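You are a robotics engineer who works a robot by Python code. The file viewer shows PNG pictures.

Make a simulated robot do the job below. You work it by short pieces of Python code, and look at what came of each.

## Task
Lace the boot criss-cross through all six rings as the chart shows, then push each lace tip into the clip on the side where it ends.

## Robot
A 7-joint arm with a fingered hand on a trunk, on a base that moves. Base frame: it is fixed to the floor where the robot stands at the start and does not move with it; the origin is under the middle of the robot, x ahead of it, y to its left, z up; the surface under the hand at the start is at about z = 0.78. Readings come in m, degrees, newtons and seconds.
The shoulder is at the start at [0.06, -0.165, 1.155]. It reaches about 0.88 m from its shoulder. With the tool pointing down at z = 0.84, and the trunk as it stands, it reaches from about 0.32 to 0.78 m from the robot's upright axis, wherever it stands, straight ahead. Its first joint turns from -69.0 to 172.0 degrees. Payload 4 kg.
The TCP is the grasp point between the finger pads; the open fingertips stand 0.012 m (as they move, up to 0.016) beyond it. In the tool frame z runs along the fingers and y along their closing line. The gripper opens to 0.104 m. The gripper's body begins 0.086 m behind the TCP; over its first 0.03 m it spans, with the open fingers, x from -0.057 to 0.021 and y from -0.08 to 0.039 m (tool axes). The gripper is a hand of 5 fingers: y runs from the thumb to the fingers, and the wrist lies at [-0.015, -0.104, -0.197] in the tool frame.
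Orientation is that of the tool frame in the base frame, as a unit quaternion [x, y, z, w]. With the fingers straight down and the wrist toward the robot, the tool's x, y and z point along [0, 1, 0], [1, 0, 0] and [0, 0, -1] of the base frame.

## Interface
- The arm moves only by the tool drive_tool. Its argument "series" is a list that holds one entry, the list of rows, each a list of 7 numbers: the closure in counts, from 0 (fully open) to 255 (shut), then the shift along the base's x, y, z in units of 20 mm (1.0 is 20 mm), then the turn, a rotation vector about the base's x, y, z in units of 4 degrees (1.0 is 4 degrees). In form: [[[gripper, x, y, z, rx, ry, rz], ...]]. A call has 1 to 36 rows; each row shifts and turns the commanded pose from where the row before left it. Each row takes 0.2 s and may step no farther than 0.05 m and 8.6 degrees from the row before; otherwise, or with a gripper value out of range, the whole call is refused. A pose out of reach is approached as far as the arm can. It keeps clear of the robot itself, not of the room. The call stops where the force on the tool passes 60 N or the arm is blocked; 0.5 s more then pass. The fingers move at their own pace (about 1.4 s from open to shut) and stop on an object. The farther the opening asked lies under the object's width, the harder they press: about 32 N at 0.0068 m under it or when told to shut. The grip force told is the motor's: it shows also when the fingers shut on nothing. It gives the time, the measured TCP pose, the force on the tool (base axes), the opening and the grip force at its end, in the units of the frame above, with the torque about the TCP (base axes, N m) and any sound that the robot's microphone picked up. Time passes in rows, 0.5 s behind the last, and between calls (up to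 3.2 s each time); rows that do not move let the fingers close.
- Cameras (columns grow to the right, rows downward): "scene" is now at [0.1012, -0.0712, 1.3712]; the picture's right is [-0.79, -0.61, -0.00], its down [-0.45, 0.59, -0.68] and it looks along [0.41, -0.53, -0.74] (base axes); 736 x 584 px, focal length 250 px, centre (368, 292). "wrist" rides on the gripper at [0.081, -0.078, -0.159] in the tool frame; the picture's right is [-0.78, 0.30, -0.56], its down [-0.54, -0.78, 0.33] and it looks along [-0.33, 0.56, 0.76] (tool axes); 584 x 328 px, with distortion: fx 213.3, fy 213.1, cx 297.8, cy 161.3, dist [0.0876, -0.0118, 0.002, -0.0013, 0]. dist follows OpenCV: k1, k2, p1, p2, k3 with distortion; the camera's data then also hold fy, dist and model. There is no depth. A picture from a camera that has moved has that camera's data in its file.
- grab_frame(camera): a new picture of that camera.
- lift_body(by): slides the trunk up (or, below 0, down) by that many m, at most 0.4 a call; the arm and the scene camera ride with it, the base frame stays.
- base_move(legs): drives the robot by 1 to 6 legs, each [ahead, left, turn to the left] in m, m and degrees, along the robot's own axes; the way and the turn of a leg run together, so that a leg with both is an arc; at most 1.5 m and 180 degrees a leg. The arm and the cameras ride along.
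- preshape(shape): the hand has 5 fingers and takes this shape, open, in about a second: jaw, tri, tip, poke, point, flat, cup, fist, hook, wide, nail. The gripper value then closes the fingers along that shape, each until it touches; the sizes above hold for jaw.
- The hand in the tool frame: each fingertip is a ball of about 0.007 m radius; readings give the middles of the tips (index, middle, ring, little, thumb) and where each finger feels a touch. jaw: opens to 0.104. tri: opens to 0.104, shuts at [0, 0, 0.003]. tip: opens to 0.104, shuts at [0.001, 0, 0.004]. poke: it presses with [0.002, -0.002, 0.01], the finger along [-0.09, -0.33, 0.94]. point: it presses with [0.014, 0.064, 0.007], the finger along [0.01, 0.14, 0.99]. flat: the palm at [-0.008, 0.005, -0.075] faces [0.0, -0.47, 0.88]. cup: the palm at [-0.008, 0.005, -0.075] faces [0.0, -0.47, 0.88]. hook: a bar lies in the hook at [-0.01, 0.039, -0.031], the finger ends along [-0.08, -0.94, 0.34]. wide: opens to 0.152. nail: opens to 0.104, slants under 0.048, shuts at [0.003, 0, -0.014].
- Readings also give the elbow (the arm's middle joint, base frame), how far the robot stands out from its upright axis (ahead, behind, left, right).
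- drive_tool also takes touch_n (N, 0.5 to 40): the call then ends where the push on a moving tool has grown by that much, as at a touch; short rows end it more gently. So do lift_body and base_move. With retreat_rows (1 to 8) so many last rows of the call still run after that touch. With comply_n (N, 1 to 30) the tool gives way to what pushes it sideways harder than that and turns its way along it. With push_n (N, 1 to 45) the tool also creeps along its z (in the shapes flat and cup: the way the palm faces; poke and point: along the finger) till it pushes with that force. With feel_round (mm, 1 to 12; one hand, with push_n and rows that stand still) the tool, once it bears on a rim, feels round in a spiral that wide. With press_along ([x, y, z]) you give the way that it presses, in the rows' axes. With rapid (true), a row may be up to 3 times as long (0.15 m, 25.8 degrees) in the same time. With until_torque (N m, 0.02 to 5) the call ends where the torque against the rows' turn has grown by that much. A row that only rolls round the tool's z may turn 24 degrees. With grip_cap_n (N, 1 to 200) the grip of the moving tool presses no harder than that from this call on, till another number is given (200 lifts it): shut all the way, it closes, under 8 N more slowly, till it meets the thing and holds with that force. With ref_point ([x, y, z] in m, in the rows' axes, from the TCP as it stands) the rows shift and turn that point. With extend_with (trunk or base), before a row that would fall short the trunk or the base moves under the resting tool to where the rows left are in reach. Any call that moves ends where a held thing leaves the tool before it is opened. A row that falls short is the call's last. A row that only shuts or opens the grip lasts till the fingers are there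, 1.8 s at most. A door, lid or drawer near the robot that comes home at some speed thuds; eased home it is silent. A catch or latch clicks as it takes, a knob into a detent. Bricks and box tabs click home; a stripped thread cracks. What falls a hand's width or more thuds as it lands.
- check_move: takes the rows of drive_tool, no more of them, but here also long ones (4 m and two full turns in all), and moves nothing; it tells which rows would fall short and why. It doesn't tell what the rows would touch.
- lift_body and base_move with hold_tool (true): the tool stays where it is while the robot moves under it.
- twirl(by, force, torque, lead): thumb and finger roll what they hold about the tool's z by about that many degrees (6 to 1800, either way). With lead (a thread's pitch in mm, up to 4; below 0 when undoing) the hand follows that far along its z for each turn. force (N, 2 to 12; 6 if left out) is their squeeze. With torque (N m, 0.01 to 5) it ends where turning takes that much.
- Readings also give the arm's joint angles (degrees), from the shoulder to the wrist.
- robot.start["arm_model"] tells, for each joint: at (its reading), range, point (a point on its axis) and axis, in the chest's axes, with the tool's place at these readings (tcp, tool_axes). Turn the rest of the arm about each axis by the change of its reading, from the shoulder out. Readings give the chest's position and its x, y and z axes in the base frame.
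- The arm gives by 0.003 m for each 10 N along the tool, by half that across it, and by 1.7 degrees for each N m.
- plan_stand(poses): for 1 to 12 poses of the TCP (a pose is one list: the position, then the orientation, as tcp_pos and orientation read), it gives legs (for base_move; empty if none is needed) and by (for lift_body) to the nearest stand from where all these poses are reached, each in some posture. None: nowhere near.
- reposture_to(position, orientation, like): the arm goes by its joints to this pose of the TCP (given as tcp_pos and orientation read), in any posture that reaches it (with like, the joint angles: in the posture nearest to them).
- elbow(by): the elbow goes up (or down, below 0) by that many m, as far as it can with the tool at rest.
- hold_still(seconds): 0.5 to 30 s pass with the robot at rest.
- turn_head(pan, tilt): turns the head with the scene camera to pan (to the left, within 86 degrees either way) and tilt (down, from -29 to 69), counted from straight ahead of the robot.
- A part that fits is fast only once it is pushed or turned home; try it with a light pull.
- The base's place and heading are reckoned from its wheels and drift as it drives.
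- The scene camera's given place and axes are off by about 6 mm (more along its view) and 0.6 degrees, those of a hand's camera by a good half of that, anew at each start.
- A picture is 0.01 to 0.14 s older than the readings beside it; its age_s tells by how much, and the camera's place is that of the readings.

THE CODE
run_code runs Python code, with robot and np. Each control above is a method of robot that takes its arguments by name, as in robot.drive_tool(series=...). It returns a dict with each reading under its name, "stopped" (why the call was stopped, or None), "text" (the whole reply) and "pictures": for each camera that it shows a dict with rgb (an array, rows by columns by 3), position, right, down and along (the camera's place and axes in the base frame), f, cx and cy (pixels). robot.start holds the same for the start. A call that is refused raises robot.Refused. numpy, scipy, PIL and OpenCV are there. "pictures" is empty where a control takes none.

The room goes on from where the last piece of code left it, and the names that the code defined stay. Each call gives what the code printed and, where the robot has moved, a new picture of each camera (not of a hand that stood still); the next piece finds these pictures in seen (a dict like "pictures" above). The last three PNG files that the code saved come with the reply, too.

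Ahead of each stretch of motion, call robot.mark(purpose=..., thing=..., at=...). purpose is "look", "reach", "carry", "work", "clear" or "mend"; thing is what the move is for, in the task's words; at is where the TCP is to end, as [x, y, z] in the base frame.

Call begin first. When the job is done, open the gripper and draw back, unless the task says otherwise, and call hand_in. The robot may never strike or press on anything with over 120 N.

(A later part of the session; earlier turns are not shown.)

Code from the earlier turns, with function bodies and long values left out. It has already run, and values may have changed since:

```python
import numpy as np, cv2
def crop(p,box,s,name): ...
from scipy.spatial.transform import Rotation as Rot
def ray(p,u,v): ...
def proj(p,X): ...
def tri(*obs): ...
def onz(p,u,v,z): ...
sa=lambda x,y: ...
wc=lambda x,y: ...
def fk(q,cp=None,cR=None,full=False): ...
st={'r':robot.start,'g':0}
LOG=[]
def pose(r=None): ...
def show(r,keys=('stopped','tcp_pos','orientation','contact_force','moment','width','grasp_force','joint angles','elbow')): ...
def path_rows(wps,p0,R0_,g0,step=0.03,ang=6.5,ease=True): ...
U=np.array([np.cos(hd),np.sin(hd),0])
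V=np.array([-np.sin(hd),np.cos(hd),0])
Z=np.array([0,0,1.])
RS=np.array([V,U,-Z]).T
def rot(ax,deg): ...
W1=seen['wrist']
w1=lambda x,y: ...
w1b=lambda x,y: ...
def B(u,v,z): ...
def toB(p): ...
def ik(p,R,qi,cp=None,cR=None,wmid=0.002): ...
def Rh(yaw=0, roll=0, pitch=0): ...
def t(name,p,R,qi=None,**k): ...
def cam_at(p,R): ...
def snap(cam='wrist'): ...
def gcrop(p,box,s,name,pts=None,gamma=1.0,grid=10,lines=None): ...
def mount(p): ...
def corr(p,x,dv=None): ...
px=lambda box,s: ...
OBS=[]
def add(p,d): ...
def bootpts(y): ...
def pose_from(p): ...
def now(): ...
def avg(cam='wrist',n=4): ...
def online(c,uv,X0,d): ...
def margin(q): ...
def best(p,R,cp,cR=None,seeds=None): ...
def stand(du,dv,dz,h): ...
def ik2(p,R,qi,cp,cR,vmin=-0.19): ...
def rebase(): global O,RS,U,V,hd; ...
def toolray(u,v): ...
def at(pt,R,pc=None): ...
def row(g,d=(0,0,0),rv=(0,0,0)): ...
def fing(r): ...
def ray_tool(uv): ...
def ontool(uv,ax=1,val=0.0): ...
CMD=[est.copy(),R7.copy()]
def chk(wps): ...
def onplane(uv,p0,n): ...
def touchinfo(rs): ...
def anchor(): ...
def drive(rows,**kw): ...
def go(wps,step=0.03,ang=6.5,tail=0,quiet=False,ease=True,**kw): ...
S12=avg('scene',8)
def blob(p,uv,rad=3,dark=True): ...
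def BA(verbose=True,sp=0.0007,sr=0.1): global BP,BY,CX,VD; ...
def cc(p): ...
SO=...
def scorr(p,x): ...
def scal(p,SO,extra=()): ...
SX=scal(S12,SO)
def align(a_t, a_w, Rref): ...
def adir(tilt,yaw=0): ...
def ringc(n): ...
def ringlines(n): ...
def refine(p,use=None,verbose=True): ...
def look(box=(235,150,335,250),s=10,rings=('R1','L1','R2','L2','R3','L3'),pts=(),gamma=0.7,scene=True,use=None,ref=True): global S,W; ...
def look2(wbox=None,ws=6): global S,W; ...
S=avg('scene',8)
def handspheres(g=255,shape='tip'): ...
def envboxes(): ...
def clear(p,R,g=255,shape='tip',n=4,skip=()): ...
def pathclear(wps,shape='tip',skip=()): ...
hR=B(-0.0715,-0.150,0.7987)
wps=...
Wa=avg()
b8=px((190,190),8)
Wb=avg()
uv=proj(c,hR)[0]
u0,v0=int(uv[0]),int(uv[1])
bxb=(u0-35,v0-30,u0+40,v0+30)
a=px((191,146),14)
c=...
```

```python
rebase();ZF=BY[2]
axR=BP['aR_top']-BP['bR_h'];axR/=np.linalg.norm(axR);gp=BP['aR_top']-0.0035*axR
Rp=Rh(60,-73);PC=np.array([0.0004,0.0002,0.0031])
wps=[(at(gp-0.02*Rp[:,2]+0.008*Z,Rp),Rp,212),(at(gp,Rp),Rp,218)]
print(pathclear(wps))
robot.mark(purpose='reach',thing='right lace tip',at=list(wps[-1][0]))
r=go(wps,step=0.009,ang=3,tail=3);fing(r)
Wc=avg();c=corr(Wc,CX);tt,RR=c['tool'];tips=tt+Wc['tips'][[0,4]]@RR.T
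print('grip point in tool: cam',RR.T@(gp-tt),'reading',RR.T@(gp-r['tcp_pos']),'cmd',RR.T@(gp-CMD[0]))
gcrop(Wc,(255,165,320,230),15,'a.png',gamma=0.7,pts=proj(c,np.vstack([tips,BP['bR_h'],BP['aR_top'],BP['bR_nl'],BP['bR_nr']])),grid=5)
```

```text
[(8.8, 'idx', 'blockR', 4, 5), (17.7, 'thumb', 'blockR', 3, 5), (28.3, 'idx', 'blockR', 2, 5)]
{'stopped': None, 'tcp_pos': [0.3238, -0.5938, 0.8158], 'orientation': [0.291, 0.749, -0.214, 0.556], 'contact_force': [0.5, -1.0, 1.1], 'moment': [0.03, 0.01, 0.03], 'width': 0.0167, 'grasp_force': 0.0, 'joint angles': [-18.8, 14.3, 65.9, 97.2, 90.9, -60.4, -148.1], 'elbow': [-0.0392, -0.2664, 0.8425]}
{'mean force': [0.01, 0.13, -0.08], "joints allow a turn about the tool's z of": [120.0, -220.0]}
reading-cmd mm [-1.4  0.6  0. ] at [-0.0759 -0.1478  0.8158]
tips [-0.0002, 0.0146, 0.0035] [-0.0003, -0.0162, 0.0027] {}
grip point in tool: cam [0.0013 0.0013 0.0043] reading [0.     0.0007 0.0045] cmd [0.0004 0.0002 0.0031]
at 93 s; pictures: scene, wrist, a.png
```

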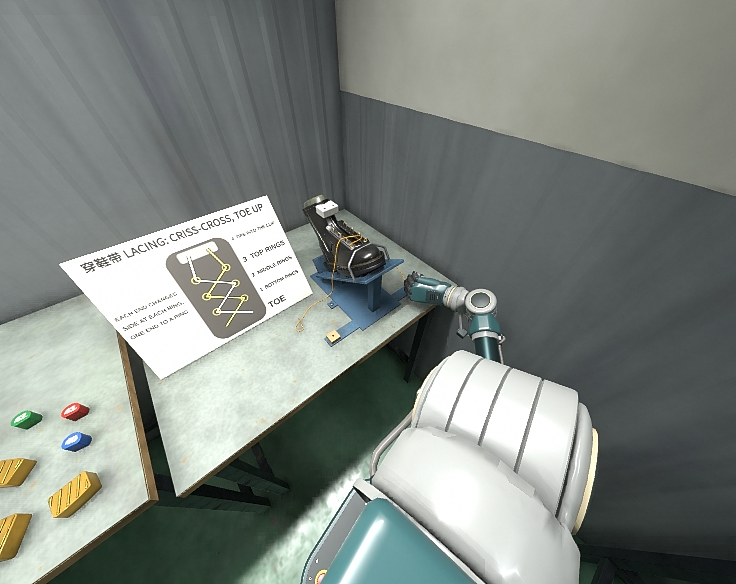

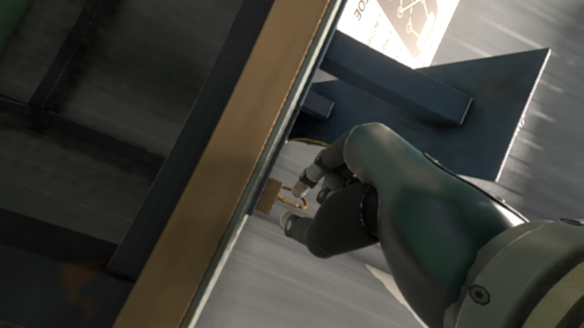

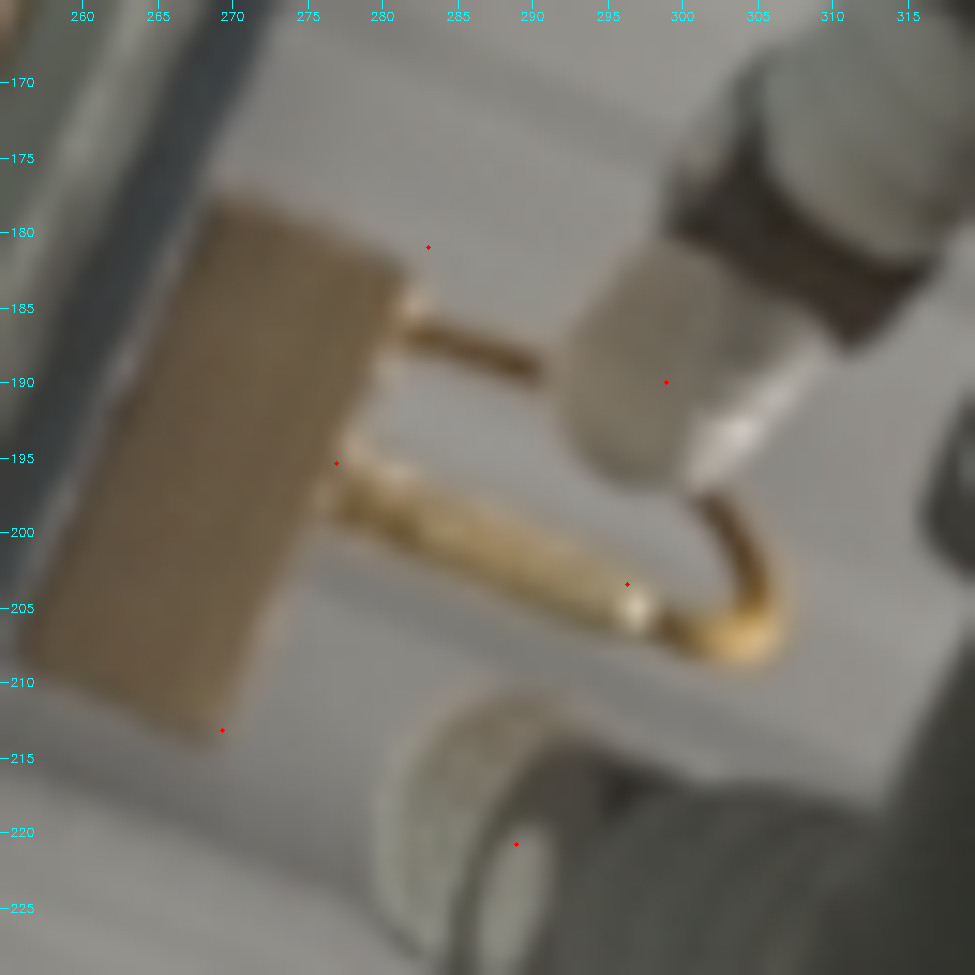

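```python
print(ontool((297.5,205.5),1,-0.0003))
d=RR@np.array([-0.0005,0,0.0017])
r=drive([row(224,d*0.6),row(230,d*0.4),row(230),row(255),row(255),row(255)],grip_cap_n=3);show(r);fing(r)
W=avg();gcrop(W,(255,165,320,230),15,'a.png',gamma=0.7,grid=5);print('F tool',RR.T@np.array(r['mean force']))
```

```text
[-0.0033 -0.0003  0.0022]
{'stopped': None, 'tcp_pos': [0.3262, -0.5964, 0.8154], 'orientation': [0.291, 0.748, -0.213, 0.556], 'contact_force': [-0.3, 0.3, 0.1], 'moment': [0.0, -0.01, 0.01], 'width': 0.0, 'grasp_force': 2.7, 'joint angles': [-18.5, 14.6, 65.7, 96.7, 90.8, -60.2, -148.3], 'elbow': [-0.0343, -0.269, 0.8449]}
{'mean force': [-0.02, 0.0, 0.12], 'touch': [[0.0016, 0.0026, 0.0057], None, None, None, [0.0001, -0.0008, 0.0039]], "joints allow a turn about the tool's z of": [120.0, -220.0]}
tips [0.0007, 0.0081, 0.0048] [-0.0008, -0.0075, 0.0038] {'touch': [[0.0016, 0.0026, 0.0057], None, None, None, [0.0001, -0.0008, 0.0039]]}
F tool [-0.1107 -0.0129 -0.0488]
at 96 s; pictures: scene, wrist, a.png
```

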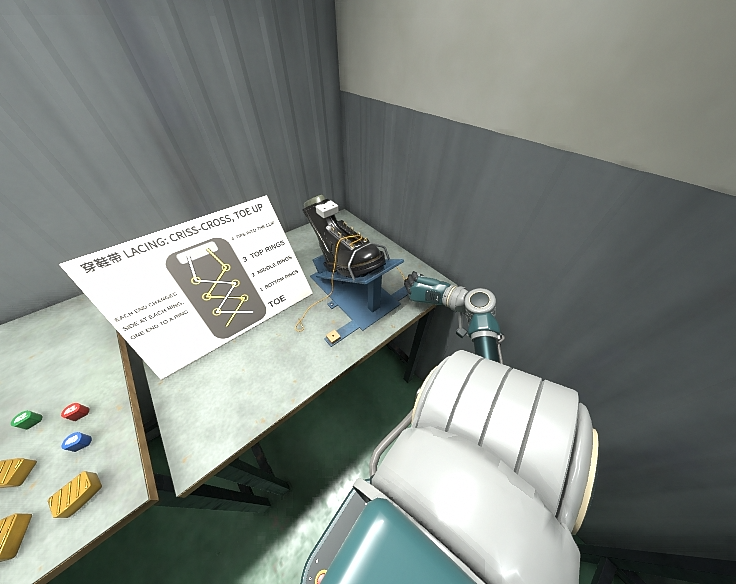

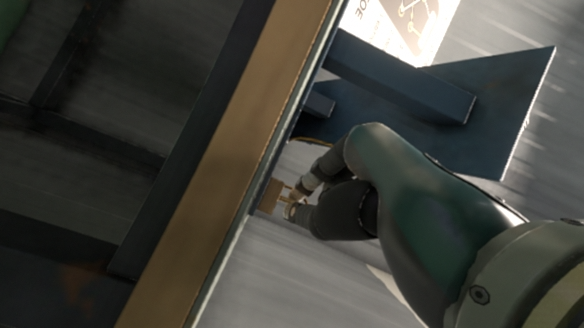

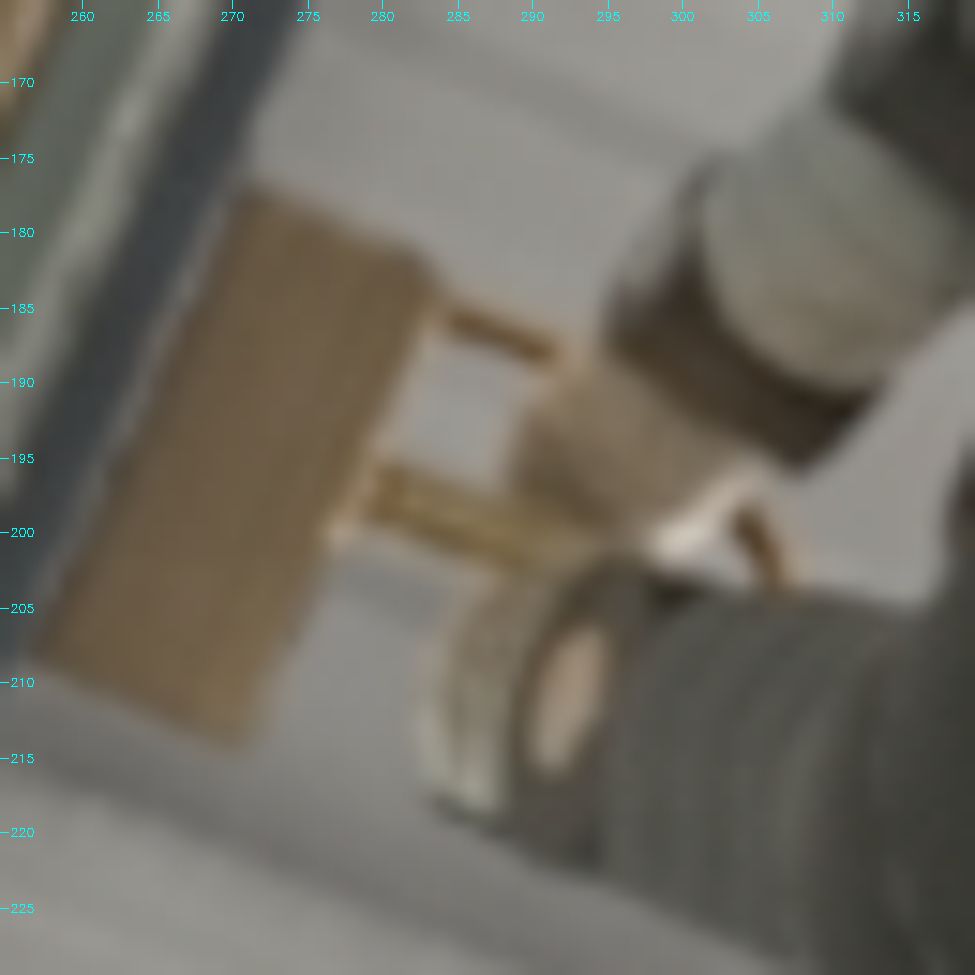

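```python
p0=CMD[0].copy()
w1_=[(p0+0.02*Z,Rp,255)]
w2_=[(p0+0.06*Z,Rp,255),(B(-0.04,-0.16,0.97),Rh(45,-45),255),(B(0.005,-0.11,1.06),Rh(12,-8),255),(B(0.008,-0.055,1.075),Rh(-3,15),255)]
print(pathclear(w1_+w2_),chk(w1_+w2_))
robot.mark(purpose='carry',thing='right lace tip to the bottom left ring',at=list(w2_[-1][0]))
rows=path_rows(w1_,CMD[0],CMD[1],255,0.007,4,False)+path_rows(w2_,w1_[-1][0],w1_[-1][1],255,0.022,5.5,True)+[row(255)]*2
r=drive(rows,grip_cap_n=3.5);show(r);fing(r)
def twoview():
    global W,S
    W=avg();S=avg('scene',8);c=refine(W);tt,RR=c['tool'];uv=proj(scorr(S,SX),tt+RR@np.array([0.012,0,0.004]))[0].astype(int)
    gcrop(W,(250,170,320,230),14,'a.png',gamma=0.8,grid=5)
    gcrop(S,(uv[0]-35,uv[1]-20,uv[0]+25,uv[1]+40),16,'b.png',gamma=0.8,grid=5)
    return c
c=twoview()
```

```text
[(9.1, 'palm', 'plate', 6, 32), (9.4, 'palm', 'plate', 7, 32), (11.5, 'palm', 'plate', 5, 32)] every row is in reach

{'stopped': None, 'tcp_pos': [0.4239, -0.5243, 1.0735], 'orientation': [0.792, 0.597, 0.104, -0.077], 'contact_force': [-0.6, -0.6, -1.9], 'moment': [0.01, 0.0, 0.02], 'width': 0.0, 'grasp_force': 3.6, 'joint angles': [-2.8, 70.6, 45.4, 96.4, 77.6, -92.9, 14.0], 'elbow': [0.0689, -0.4908, 1.0523]}
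{'mean force': [0.04, 0.08, -0.01], 'touch': [[0.001, 0.0044, 0.0043], None, None, None, [0.0014, -0.0011, 0.0039]], "joints allow a turn about the tool's z of": [170.0, -60.0]}
tips [0.0023, 0.0079, 0.0045] [-0.0004, -0.0067, 0.0025] {'touch': [[0.001, 0.0044, 0.0043], None, None, None, [0.0014, -0.0011, 0.0039]]}
view shift uvz mm [ 0.9 -0.  -1.3] holes 2
at 105 s; pictures: scene, wrist, a.png, b.png
```

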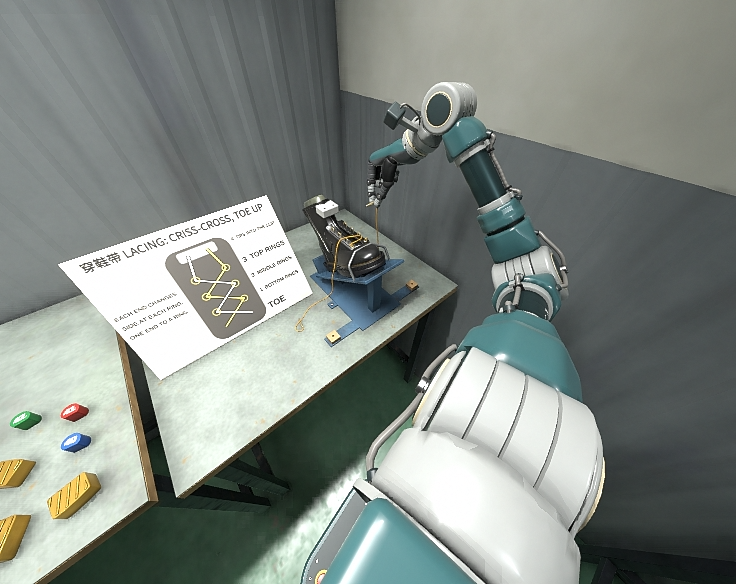

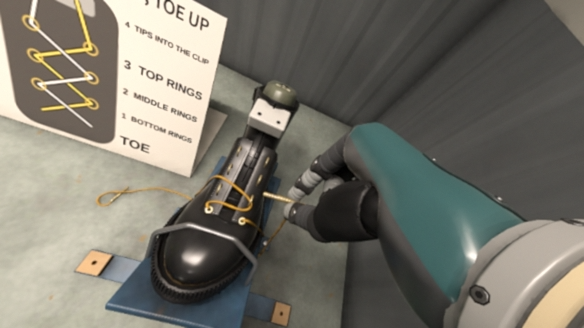

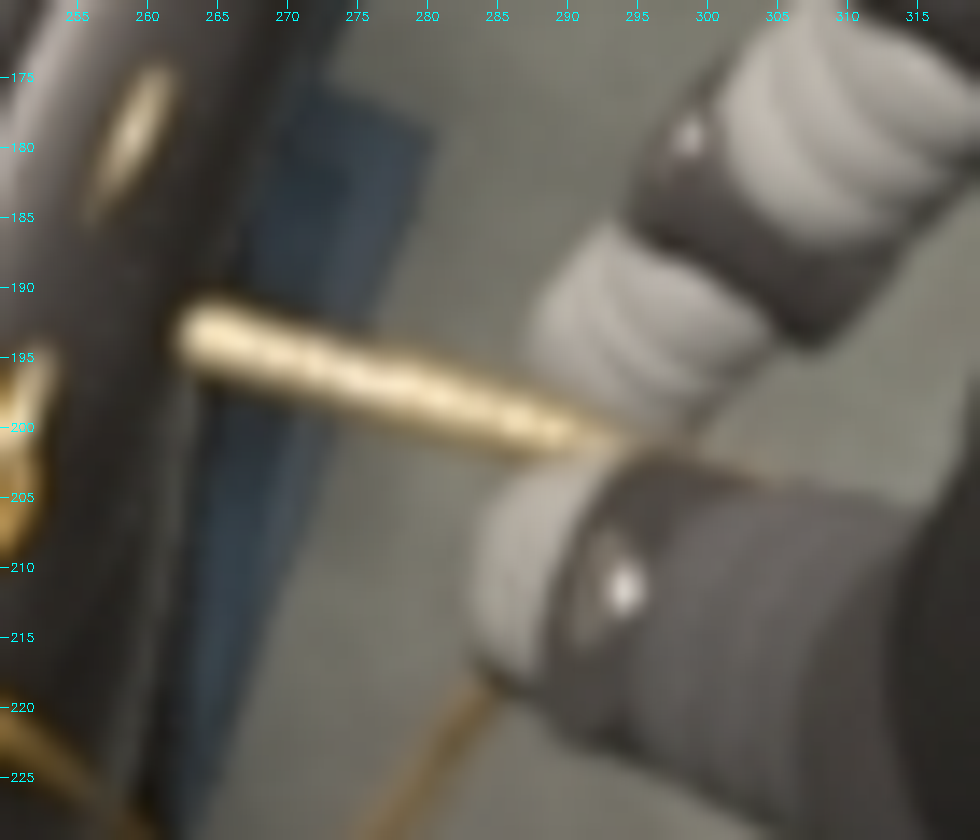

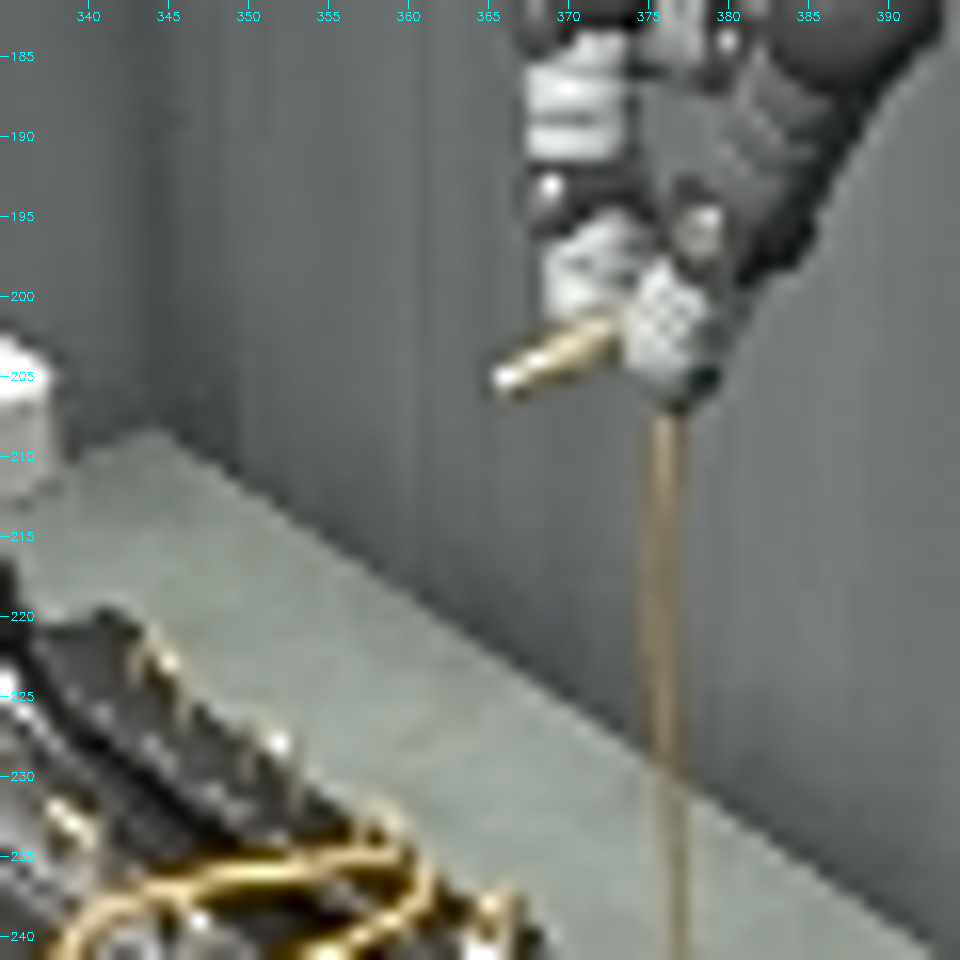

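```python
def scene_now(S):
    cs=scorr(S,SX);d=[]
    for k in ('clipL','clipR'):
        uv=proj(cs,BP[k])[0];pa=S['rgb'][int(uv[1])-2:int(uv[1])+3,int(uv[0])-2:int(uv[0])+3].mean(2)
        if np.median(pa)>190: d.append(blob(S,uv,1)-uv)
    if d:
        d=np.mean(d,0);cs['cx']+=d[0];cs['cy']+=d[1];print('scene shift',d)
    return cs
SX=scal(S12,SO)
cs=scene_now(S);tt,RR=c['tool']
GT=touchinfo(LOG[-2:])[0];print(GT)
X,e=tri((cs,365.4,205.4),(c,262.4,192.9));FT=RR.T@(X-tt);print('front',FT,e,np.linalg.norm(FT-GT))
print('thumb in scene',proj(cs,tt+RR@np.array([-0.0004,-0.007,0.003])),'grip',proj(cs,tt+RR@GT))
gcrop(W,(190,160,310,290),8,'a.png',gamma=0.7);gcrop(W,(85,175,165,225),12,'b.png',gamma=0.9)
```

```text
scene corr [ 0.0017 -0.0047 -0.0086 -0.0024  0.0097  0.0011] [-0.4  1.3  0.5 -0.   0.2 -0.3 -0.9  1.4  1.1 -0.1  0.6  1.2 -0.9 -1.2 -1.2 -0.3 -0.8 -1.   0.5 -0.7  0.5 -0.2  0.3 -0.8 -1.4 -0.2  1.   0.1]
scene shift [ 0.0432 -0.1042]
[0.001  0.0013 0.0044]
front [ 0.0296 -0.0046  0.0077] [0.0004, 0.0004] 0.02931340285391336
thumb in scene [[376.3261 203.1204]] grip [[373.5606 202.3   ]]
at 105 s; pictures: a.png, b.png
```

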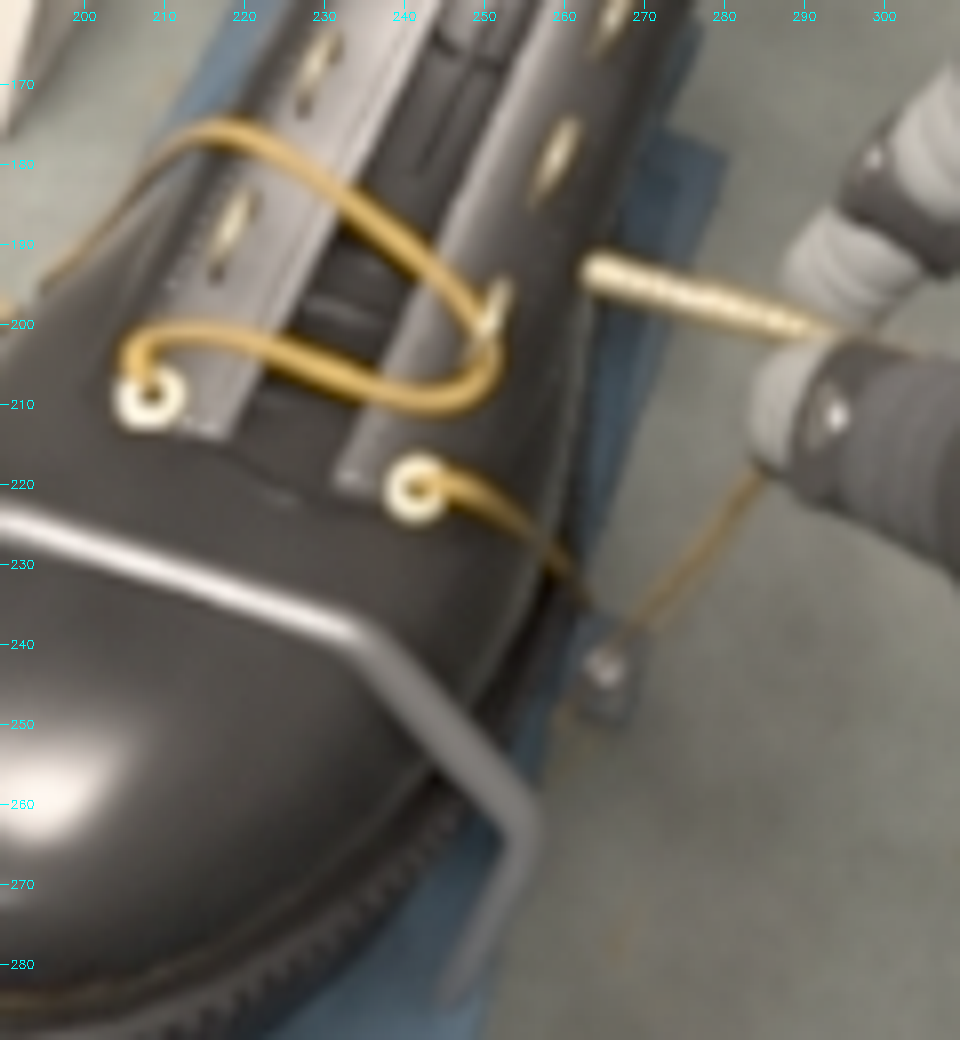

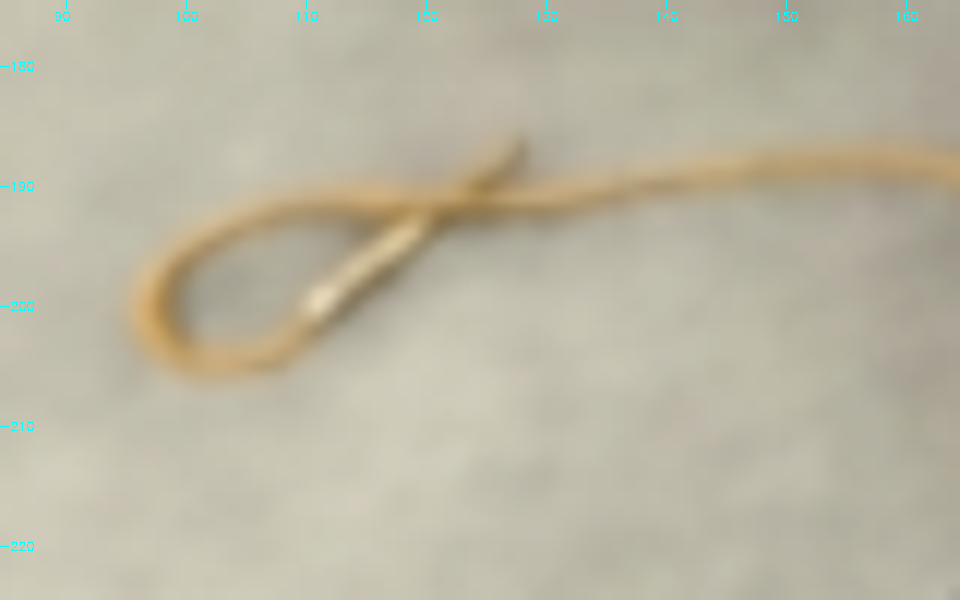

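```python
Ri=align(FT-GT,adir(20),Rh(-11,-13));print(np.degrees(Rot.from_matrix(Ri@RS.T).as_rotvec())@np.array([U,V,Z]).T)
pre=ringc('L1')-0.005*V+0.0095*Z
wps=[(at(B(0.009,-0.035,1.035),Ri,GT),Ri,255),(at(B(0.014,-0.016,1.012),Ri,GT),Ri,255),(at(pre,Ri,FT),Ri,255)]
print(pathclear(wps))
robot.mark(purpose='carry',thing='right lace tip to the bottom left ring',at=list(wps[-1][0]))
r=go(wps,step=0.010,ang=4,tail=2);fing(r)
c=look(box=(235,160,335,250));tt,RR=c['tool'];print('front',toB(tt+RR@FT)-[0,0,ZF],'grip',toB(tt+RR@GT)-[0,0,ZF],proj(c,tt+RR@FT))
```

```text
[-13.7382   0.8842 -12.1548]
[(3.1, 'idx', 'R1', 10, 11), (12.4, 'idx', 'R1', 9, 11), (23.5, 'idx', 'R1', 8, 11)]
{'stopped': None, 'tcp_pos': [0.451, -0.4841, 1.0042], 'orientation': [0.838, 0.533, -0.096, 0.072], 'contact_force': [-1.0, 0.4, 3.9], 'moment': [-0.01, -0.01, -0.02], 'width': 0.0, 'grasp_force': 3.4, 'joint angles': [-11.4, 83.0, 24.4, 114.4, 53.1, -85.4, 39.1], 'elbow': [0.0703, -0.5038, 1.1178]}
{'mean force': [-0.28, 0.93, 2.86], 'touch': [[0.0001, 0.0061, 0.0071], None, None, None, [0.0014, -0.0008, 0.0044]], "joints allow a turn about the tool's z of": [150.0, -200.0]}
reading-cmd mm [-1.7  0.1  0.4] at [ 0.0244 -0.0124  1.0038]
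tips [0.0025, 0.0071, 0.0038] [-0.0004, -0.0067, 0.0025] {'touch': [[0.0001, 0.0061, 0.0071], None, None, None, [0.0014, -0.0008, 0.0044]]}
view shift uvz mm [-0.6 -0.6 -0.5] holes 2
cam-cmd (u,v,z) mm [-1.7 -0.4 -1.2] pinch [ 0.0228 -0.0133  0.9995]
front [0.024  0.0143 0.0082] grip [ 0.0239 -0.0132  0.0183] [[262.5606 193.378 ]]
at 108 s; pictures: scene, wrist, a.png, c.png
```

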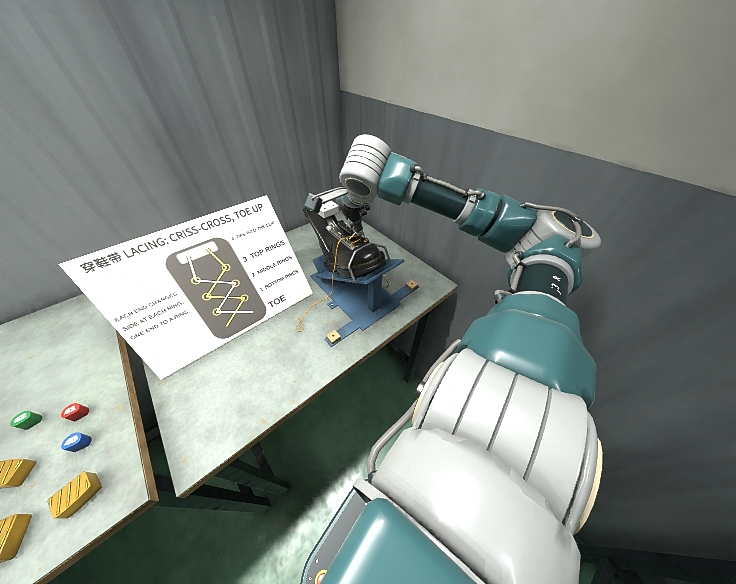

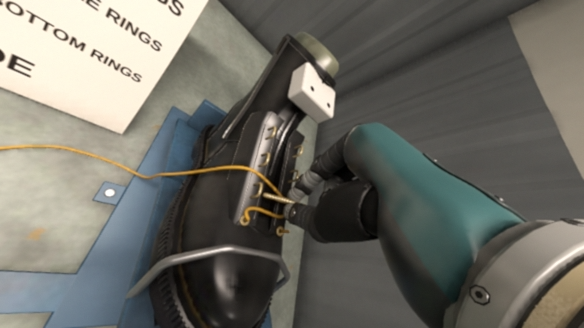

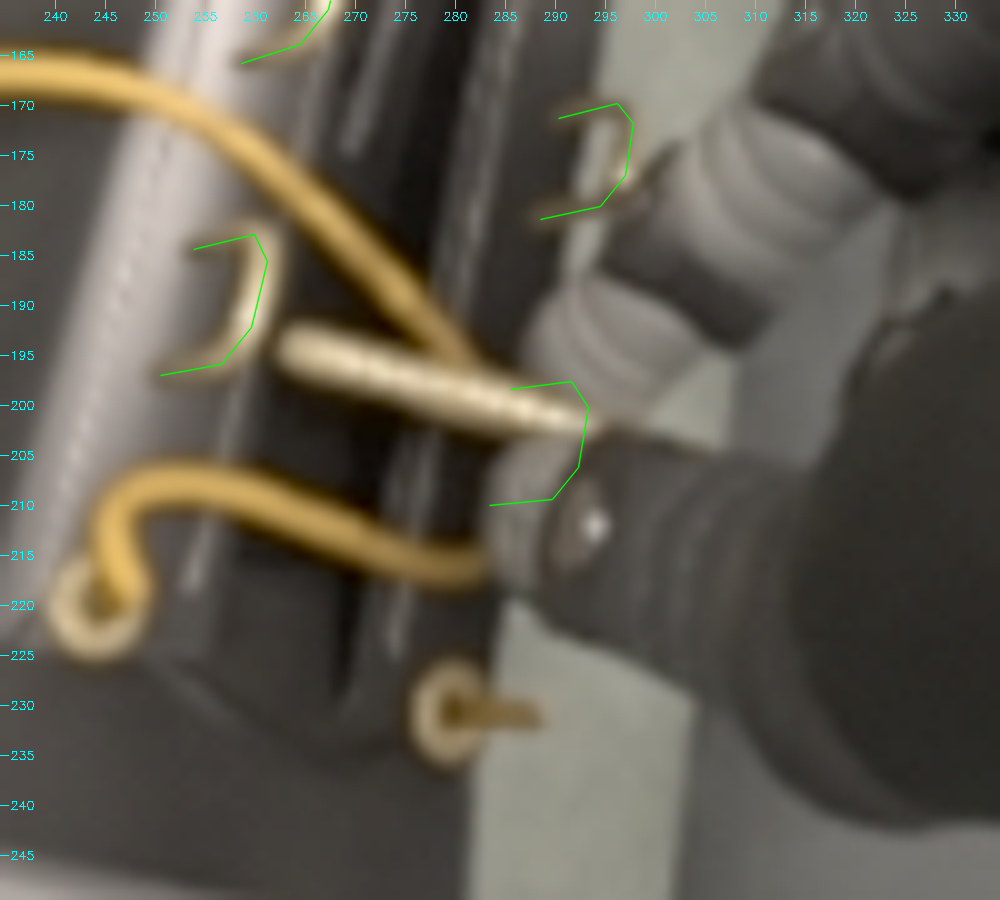

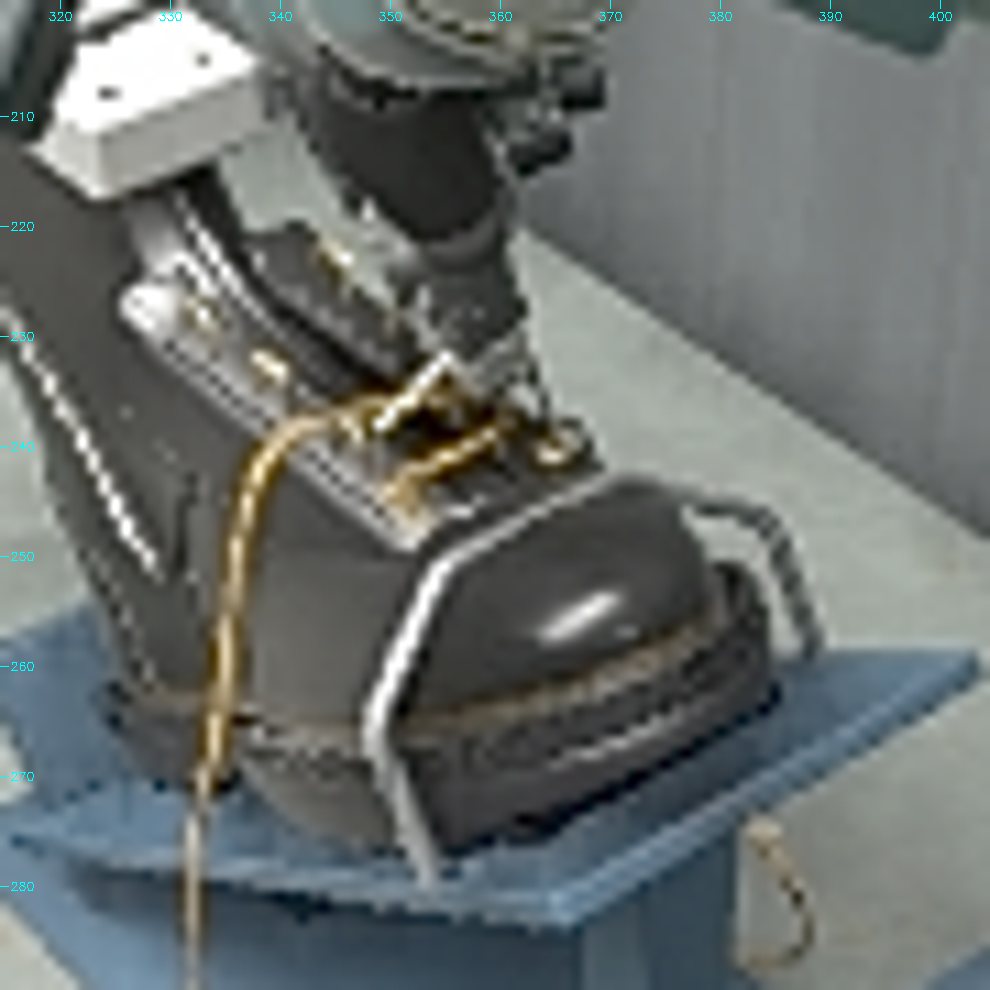

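```python
p0=CMD[0].copy()
robot.mark(purpose='work',thing='right lace tip through the bottom left ring',at=list(p0+0.02*V-0.007*Z))
r=go([(p0+0.003*V+0.0006*U,Ri,255),(p0+0.0062*V+0.001*U-0.0018*Z,Ri,255),(p0+0.011*V+0.001*U-0.0035*Z,Ri,255)],step=0.003,tail=2);fing(r)
c=look(box=(235,160,335,250));tt,RR=c['tool'];print('front',toB(tt+RR@FT)-[0,0,ZF],'grip',toB(tt+RR@GT)-[0,0,ZF],proj(c,tt+RR@FT))
```

```text
{'stopped': None, 'tcp_pos': [0.4555, -0.474, 0.9987], 'orientation': [0.837, 0.533, -0.097, 0.071], 'contact_force': [0.5, -0.6, -0.3], 'moment': [0.0, 0.01, -0.01], 'width': 0.0, 'grasp_force': 3.7, 'joint angles': [-11.5, 86.1, 21.5, 115.2, 54.2, -83.6, 43.1], 'elbow': [0.0761, -0.5034, 1.1337]}
{'mean force': [-0.1, -0.37, -0.03], 'touch': [[0.0017, 0.0034, 0.0037], None, None, None, [0.0011, -0.0014, 0.004]], "joints allow a turn about the tool's z of": [140.0, -200.0]}
reading-cmd mm [-0.6 -0.3 -1.6] at [ 0.0254 -0.0014  1.0003]
tips [0.0027, 0.0083, 0.0049] [-0.0004, -0.0067, 0.0025] {'touch': [[0.0017, 0.0034, 0.0037], None, None, None, [0.0011, -0.0014, 0.004]]}
view shift uvz mm [ 0.7  0.5 -0.1] holes 2
cam-cmd (u,v,z) mm [-1.1  0.5 -1.3] pinch [ 0.0244 -0.0013  0.9958]
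front [0.0256 0.0262 0.0045] grip [ 0.0255 -0.0013  0.0147] [[262.5606 193.378 ]]
at 110 s; pictures: scene, wrist, a.png, c.png
```

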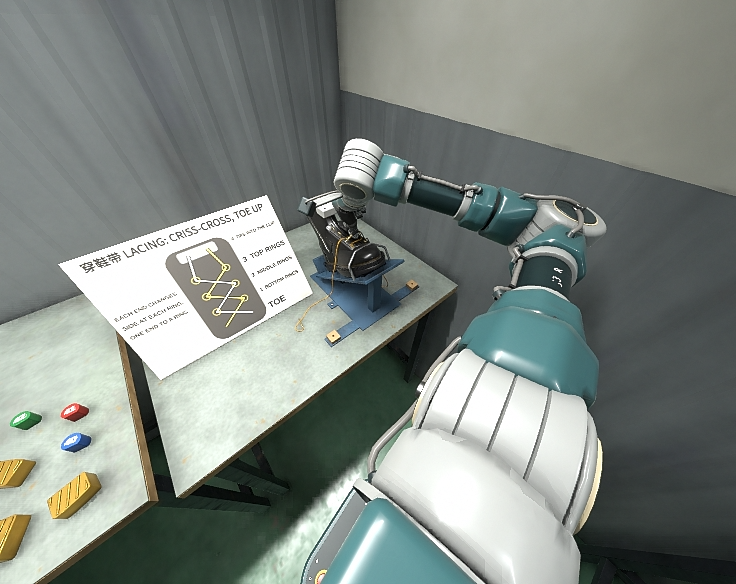

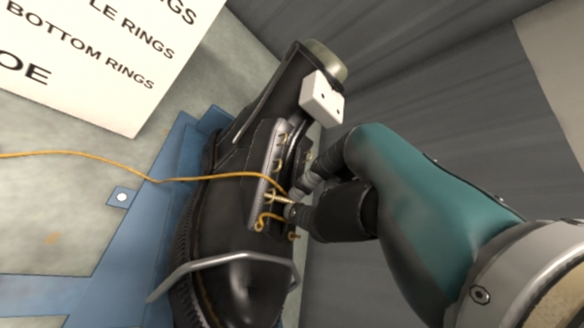

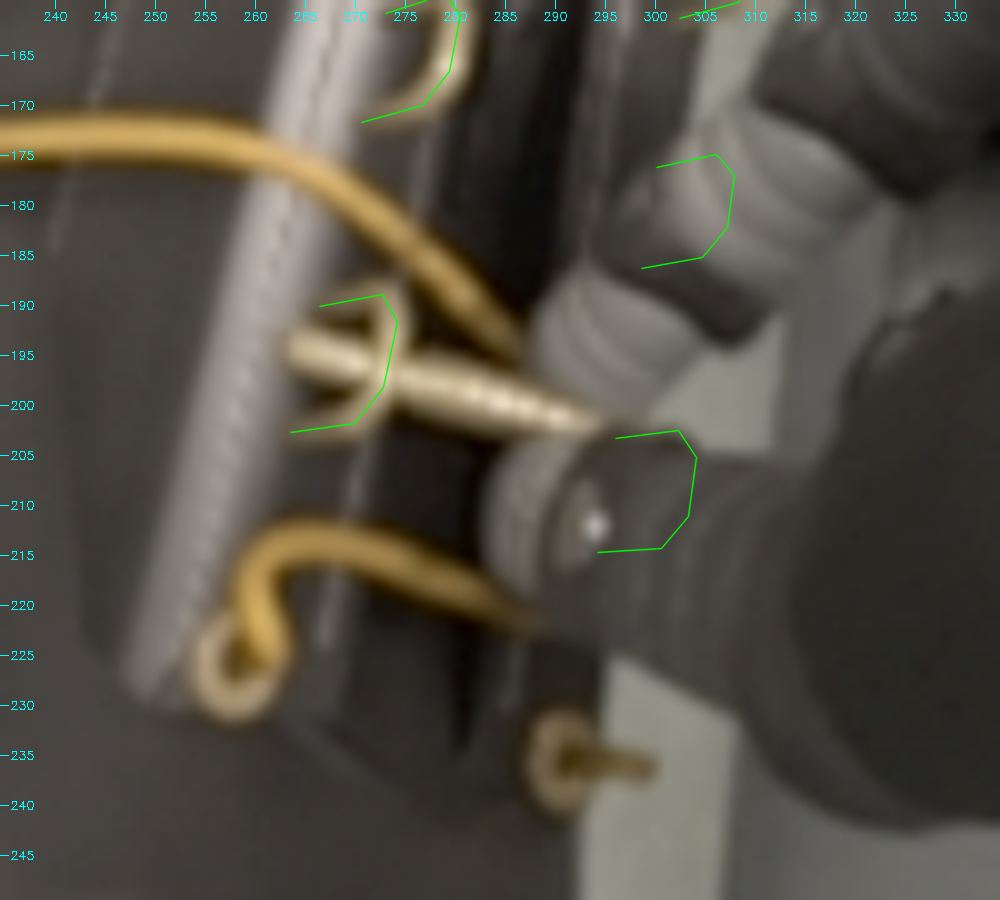

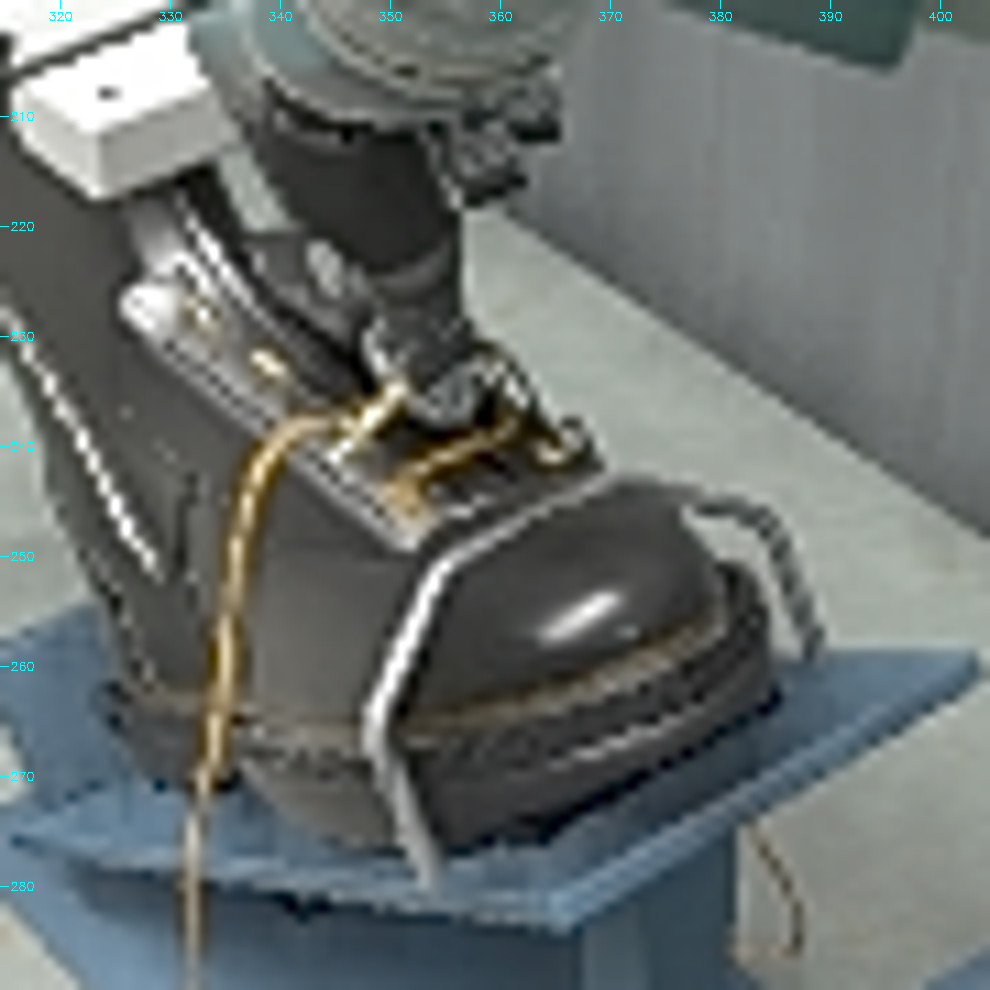

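```python
off=tt-CMD[0]
a_end=adir(14,9);Re=align(FT-GT,a_end,Ri)
cross=ringc('L1')+0.0060*Z-0.0003*U
g_end=cross-0.0074*a_end
a_mid=adir(18,4);Rm=align(FT-GT,a_mid,Ri)
wps=[(at(cross+0.0004*Z-0.015*a_mid,Rm,GT)-off,Rm,255),(at(g_end,Re,GT)-off,Re,255)]
print(clear(wps[-1][0]+off,Re))
r=go(wps,step=0.003,ang=2.5,tail=2,touch_n=2);fing(r)
c=look(box=(235,160,335,250));tt,RR=c['tool'];print('front',toB(tt+RR@FT)-[0,0,ZF],'grip',toB(tt+RR@GT)-[0,0,ZF],proj(c,tt+RR@FT))
```

```text
[(np.float64(-0.3), 'thumb', 'L1'), (np.float64(0.9), 'idx', 'L1'), (np.float64(1.7), 'idxDIP', 'L2'), (np.float64(2.1), 'idx', 'flapL')]
{'stopped': "stopped in row 7: the force on the tool changed by as much as was asked; the commanded pose now lies on the row's line, as far along as the tool got", 'tcp_pos': [0.4584, -0.4659, 0.9944], 'orientation': [0.804, 0.588, -0.078, 0.032], 'contact_force': [0.1, 0.6, 1.0], 'moment': [0.0, -0.05, 0.03], 'width': 0.0, 'grasp_force': 3.2, 'joint angles': [-10.2, 83.5, 22.6, 112.3, 61.1, -80.7, 33.7], 'elbow': [0.0712, -0.5063, 1.1221]}
{'touch': [[0.0022, 0.0054, 0.0059], None, None, None, [0.0004, -0.0019, 0.0039]], "joints allow a turn about the tool's z of": [160.0, -190.0], 'stopped in row 7': "the force on the tool changed by as much as was asked; the commanded pose now lies on the row's line, as far along as the tool got"}
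reading-cmd mm [-0.2 -0.6  0.5] at [0.026  0.0074 0.9939]
tips [0.0027, 0.0083, 0.0049] [-0.0004, -0.0067, 0.0025] {'touch': [[0.0022, 0.0054, 0.0059], None, None, None, [0.0004, -0.0019, 0.0039]]}
view shift uvz mm [-0.3  0.5 -0.5] holes 1
cam-cmd (u,v,z) mm [-0.2  1.2 -1. ] pinch [0.0259 0.0084 0.9898]
front [0.0232 0.0368 0.001 ] grip [0.0269 0.0087 0.0086] [[262.5606 193.378 ]]
at 112 s; pictures: scene, wrist, a.png, c.png
```

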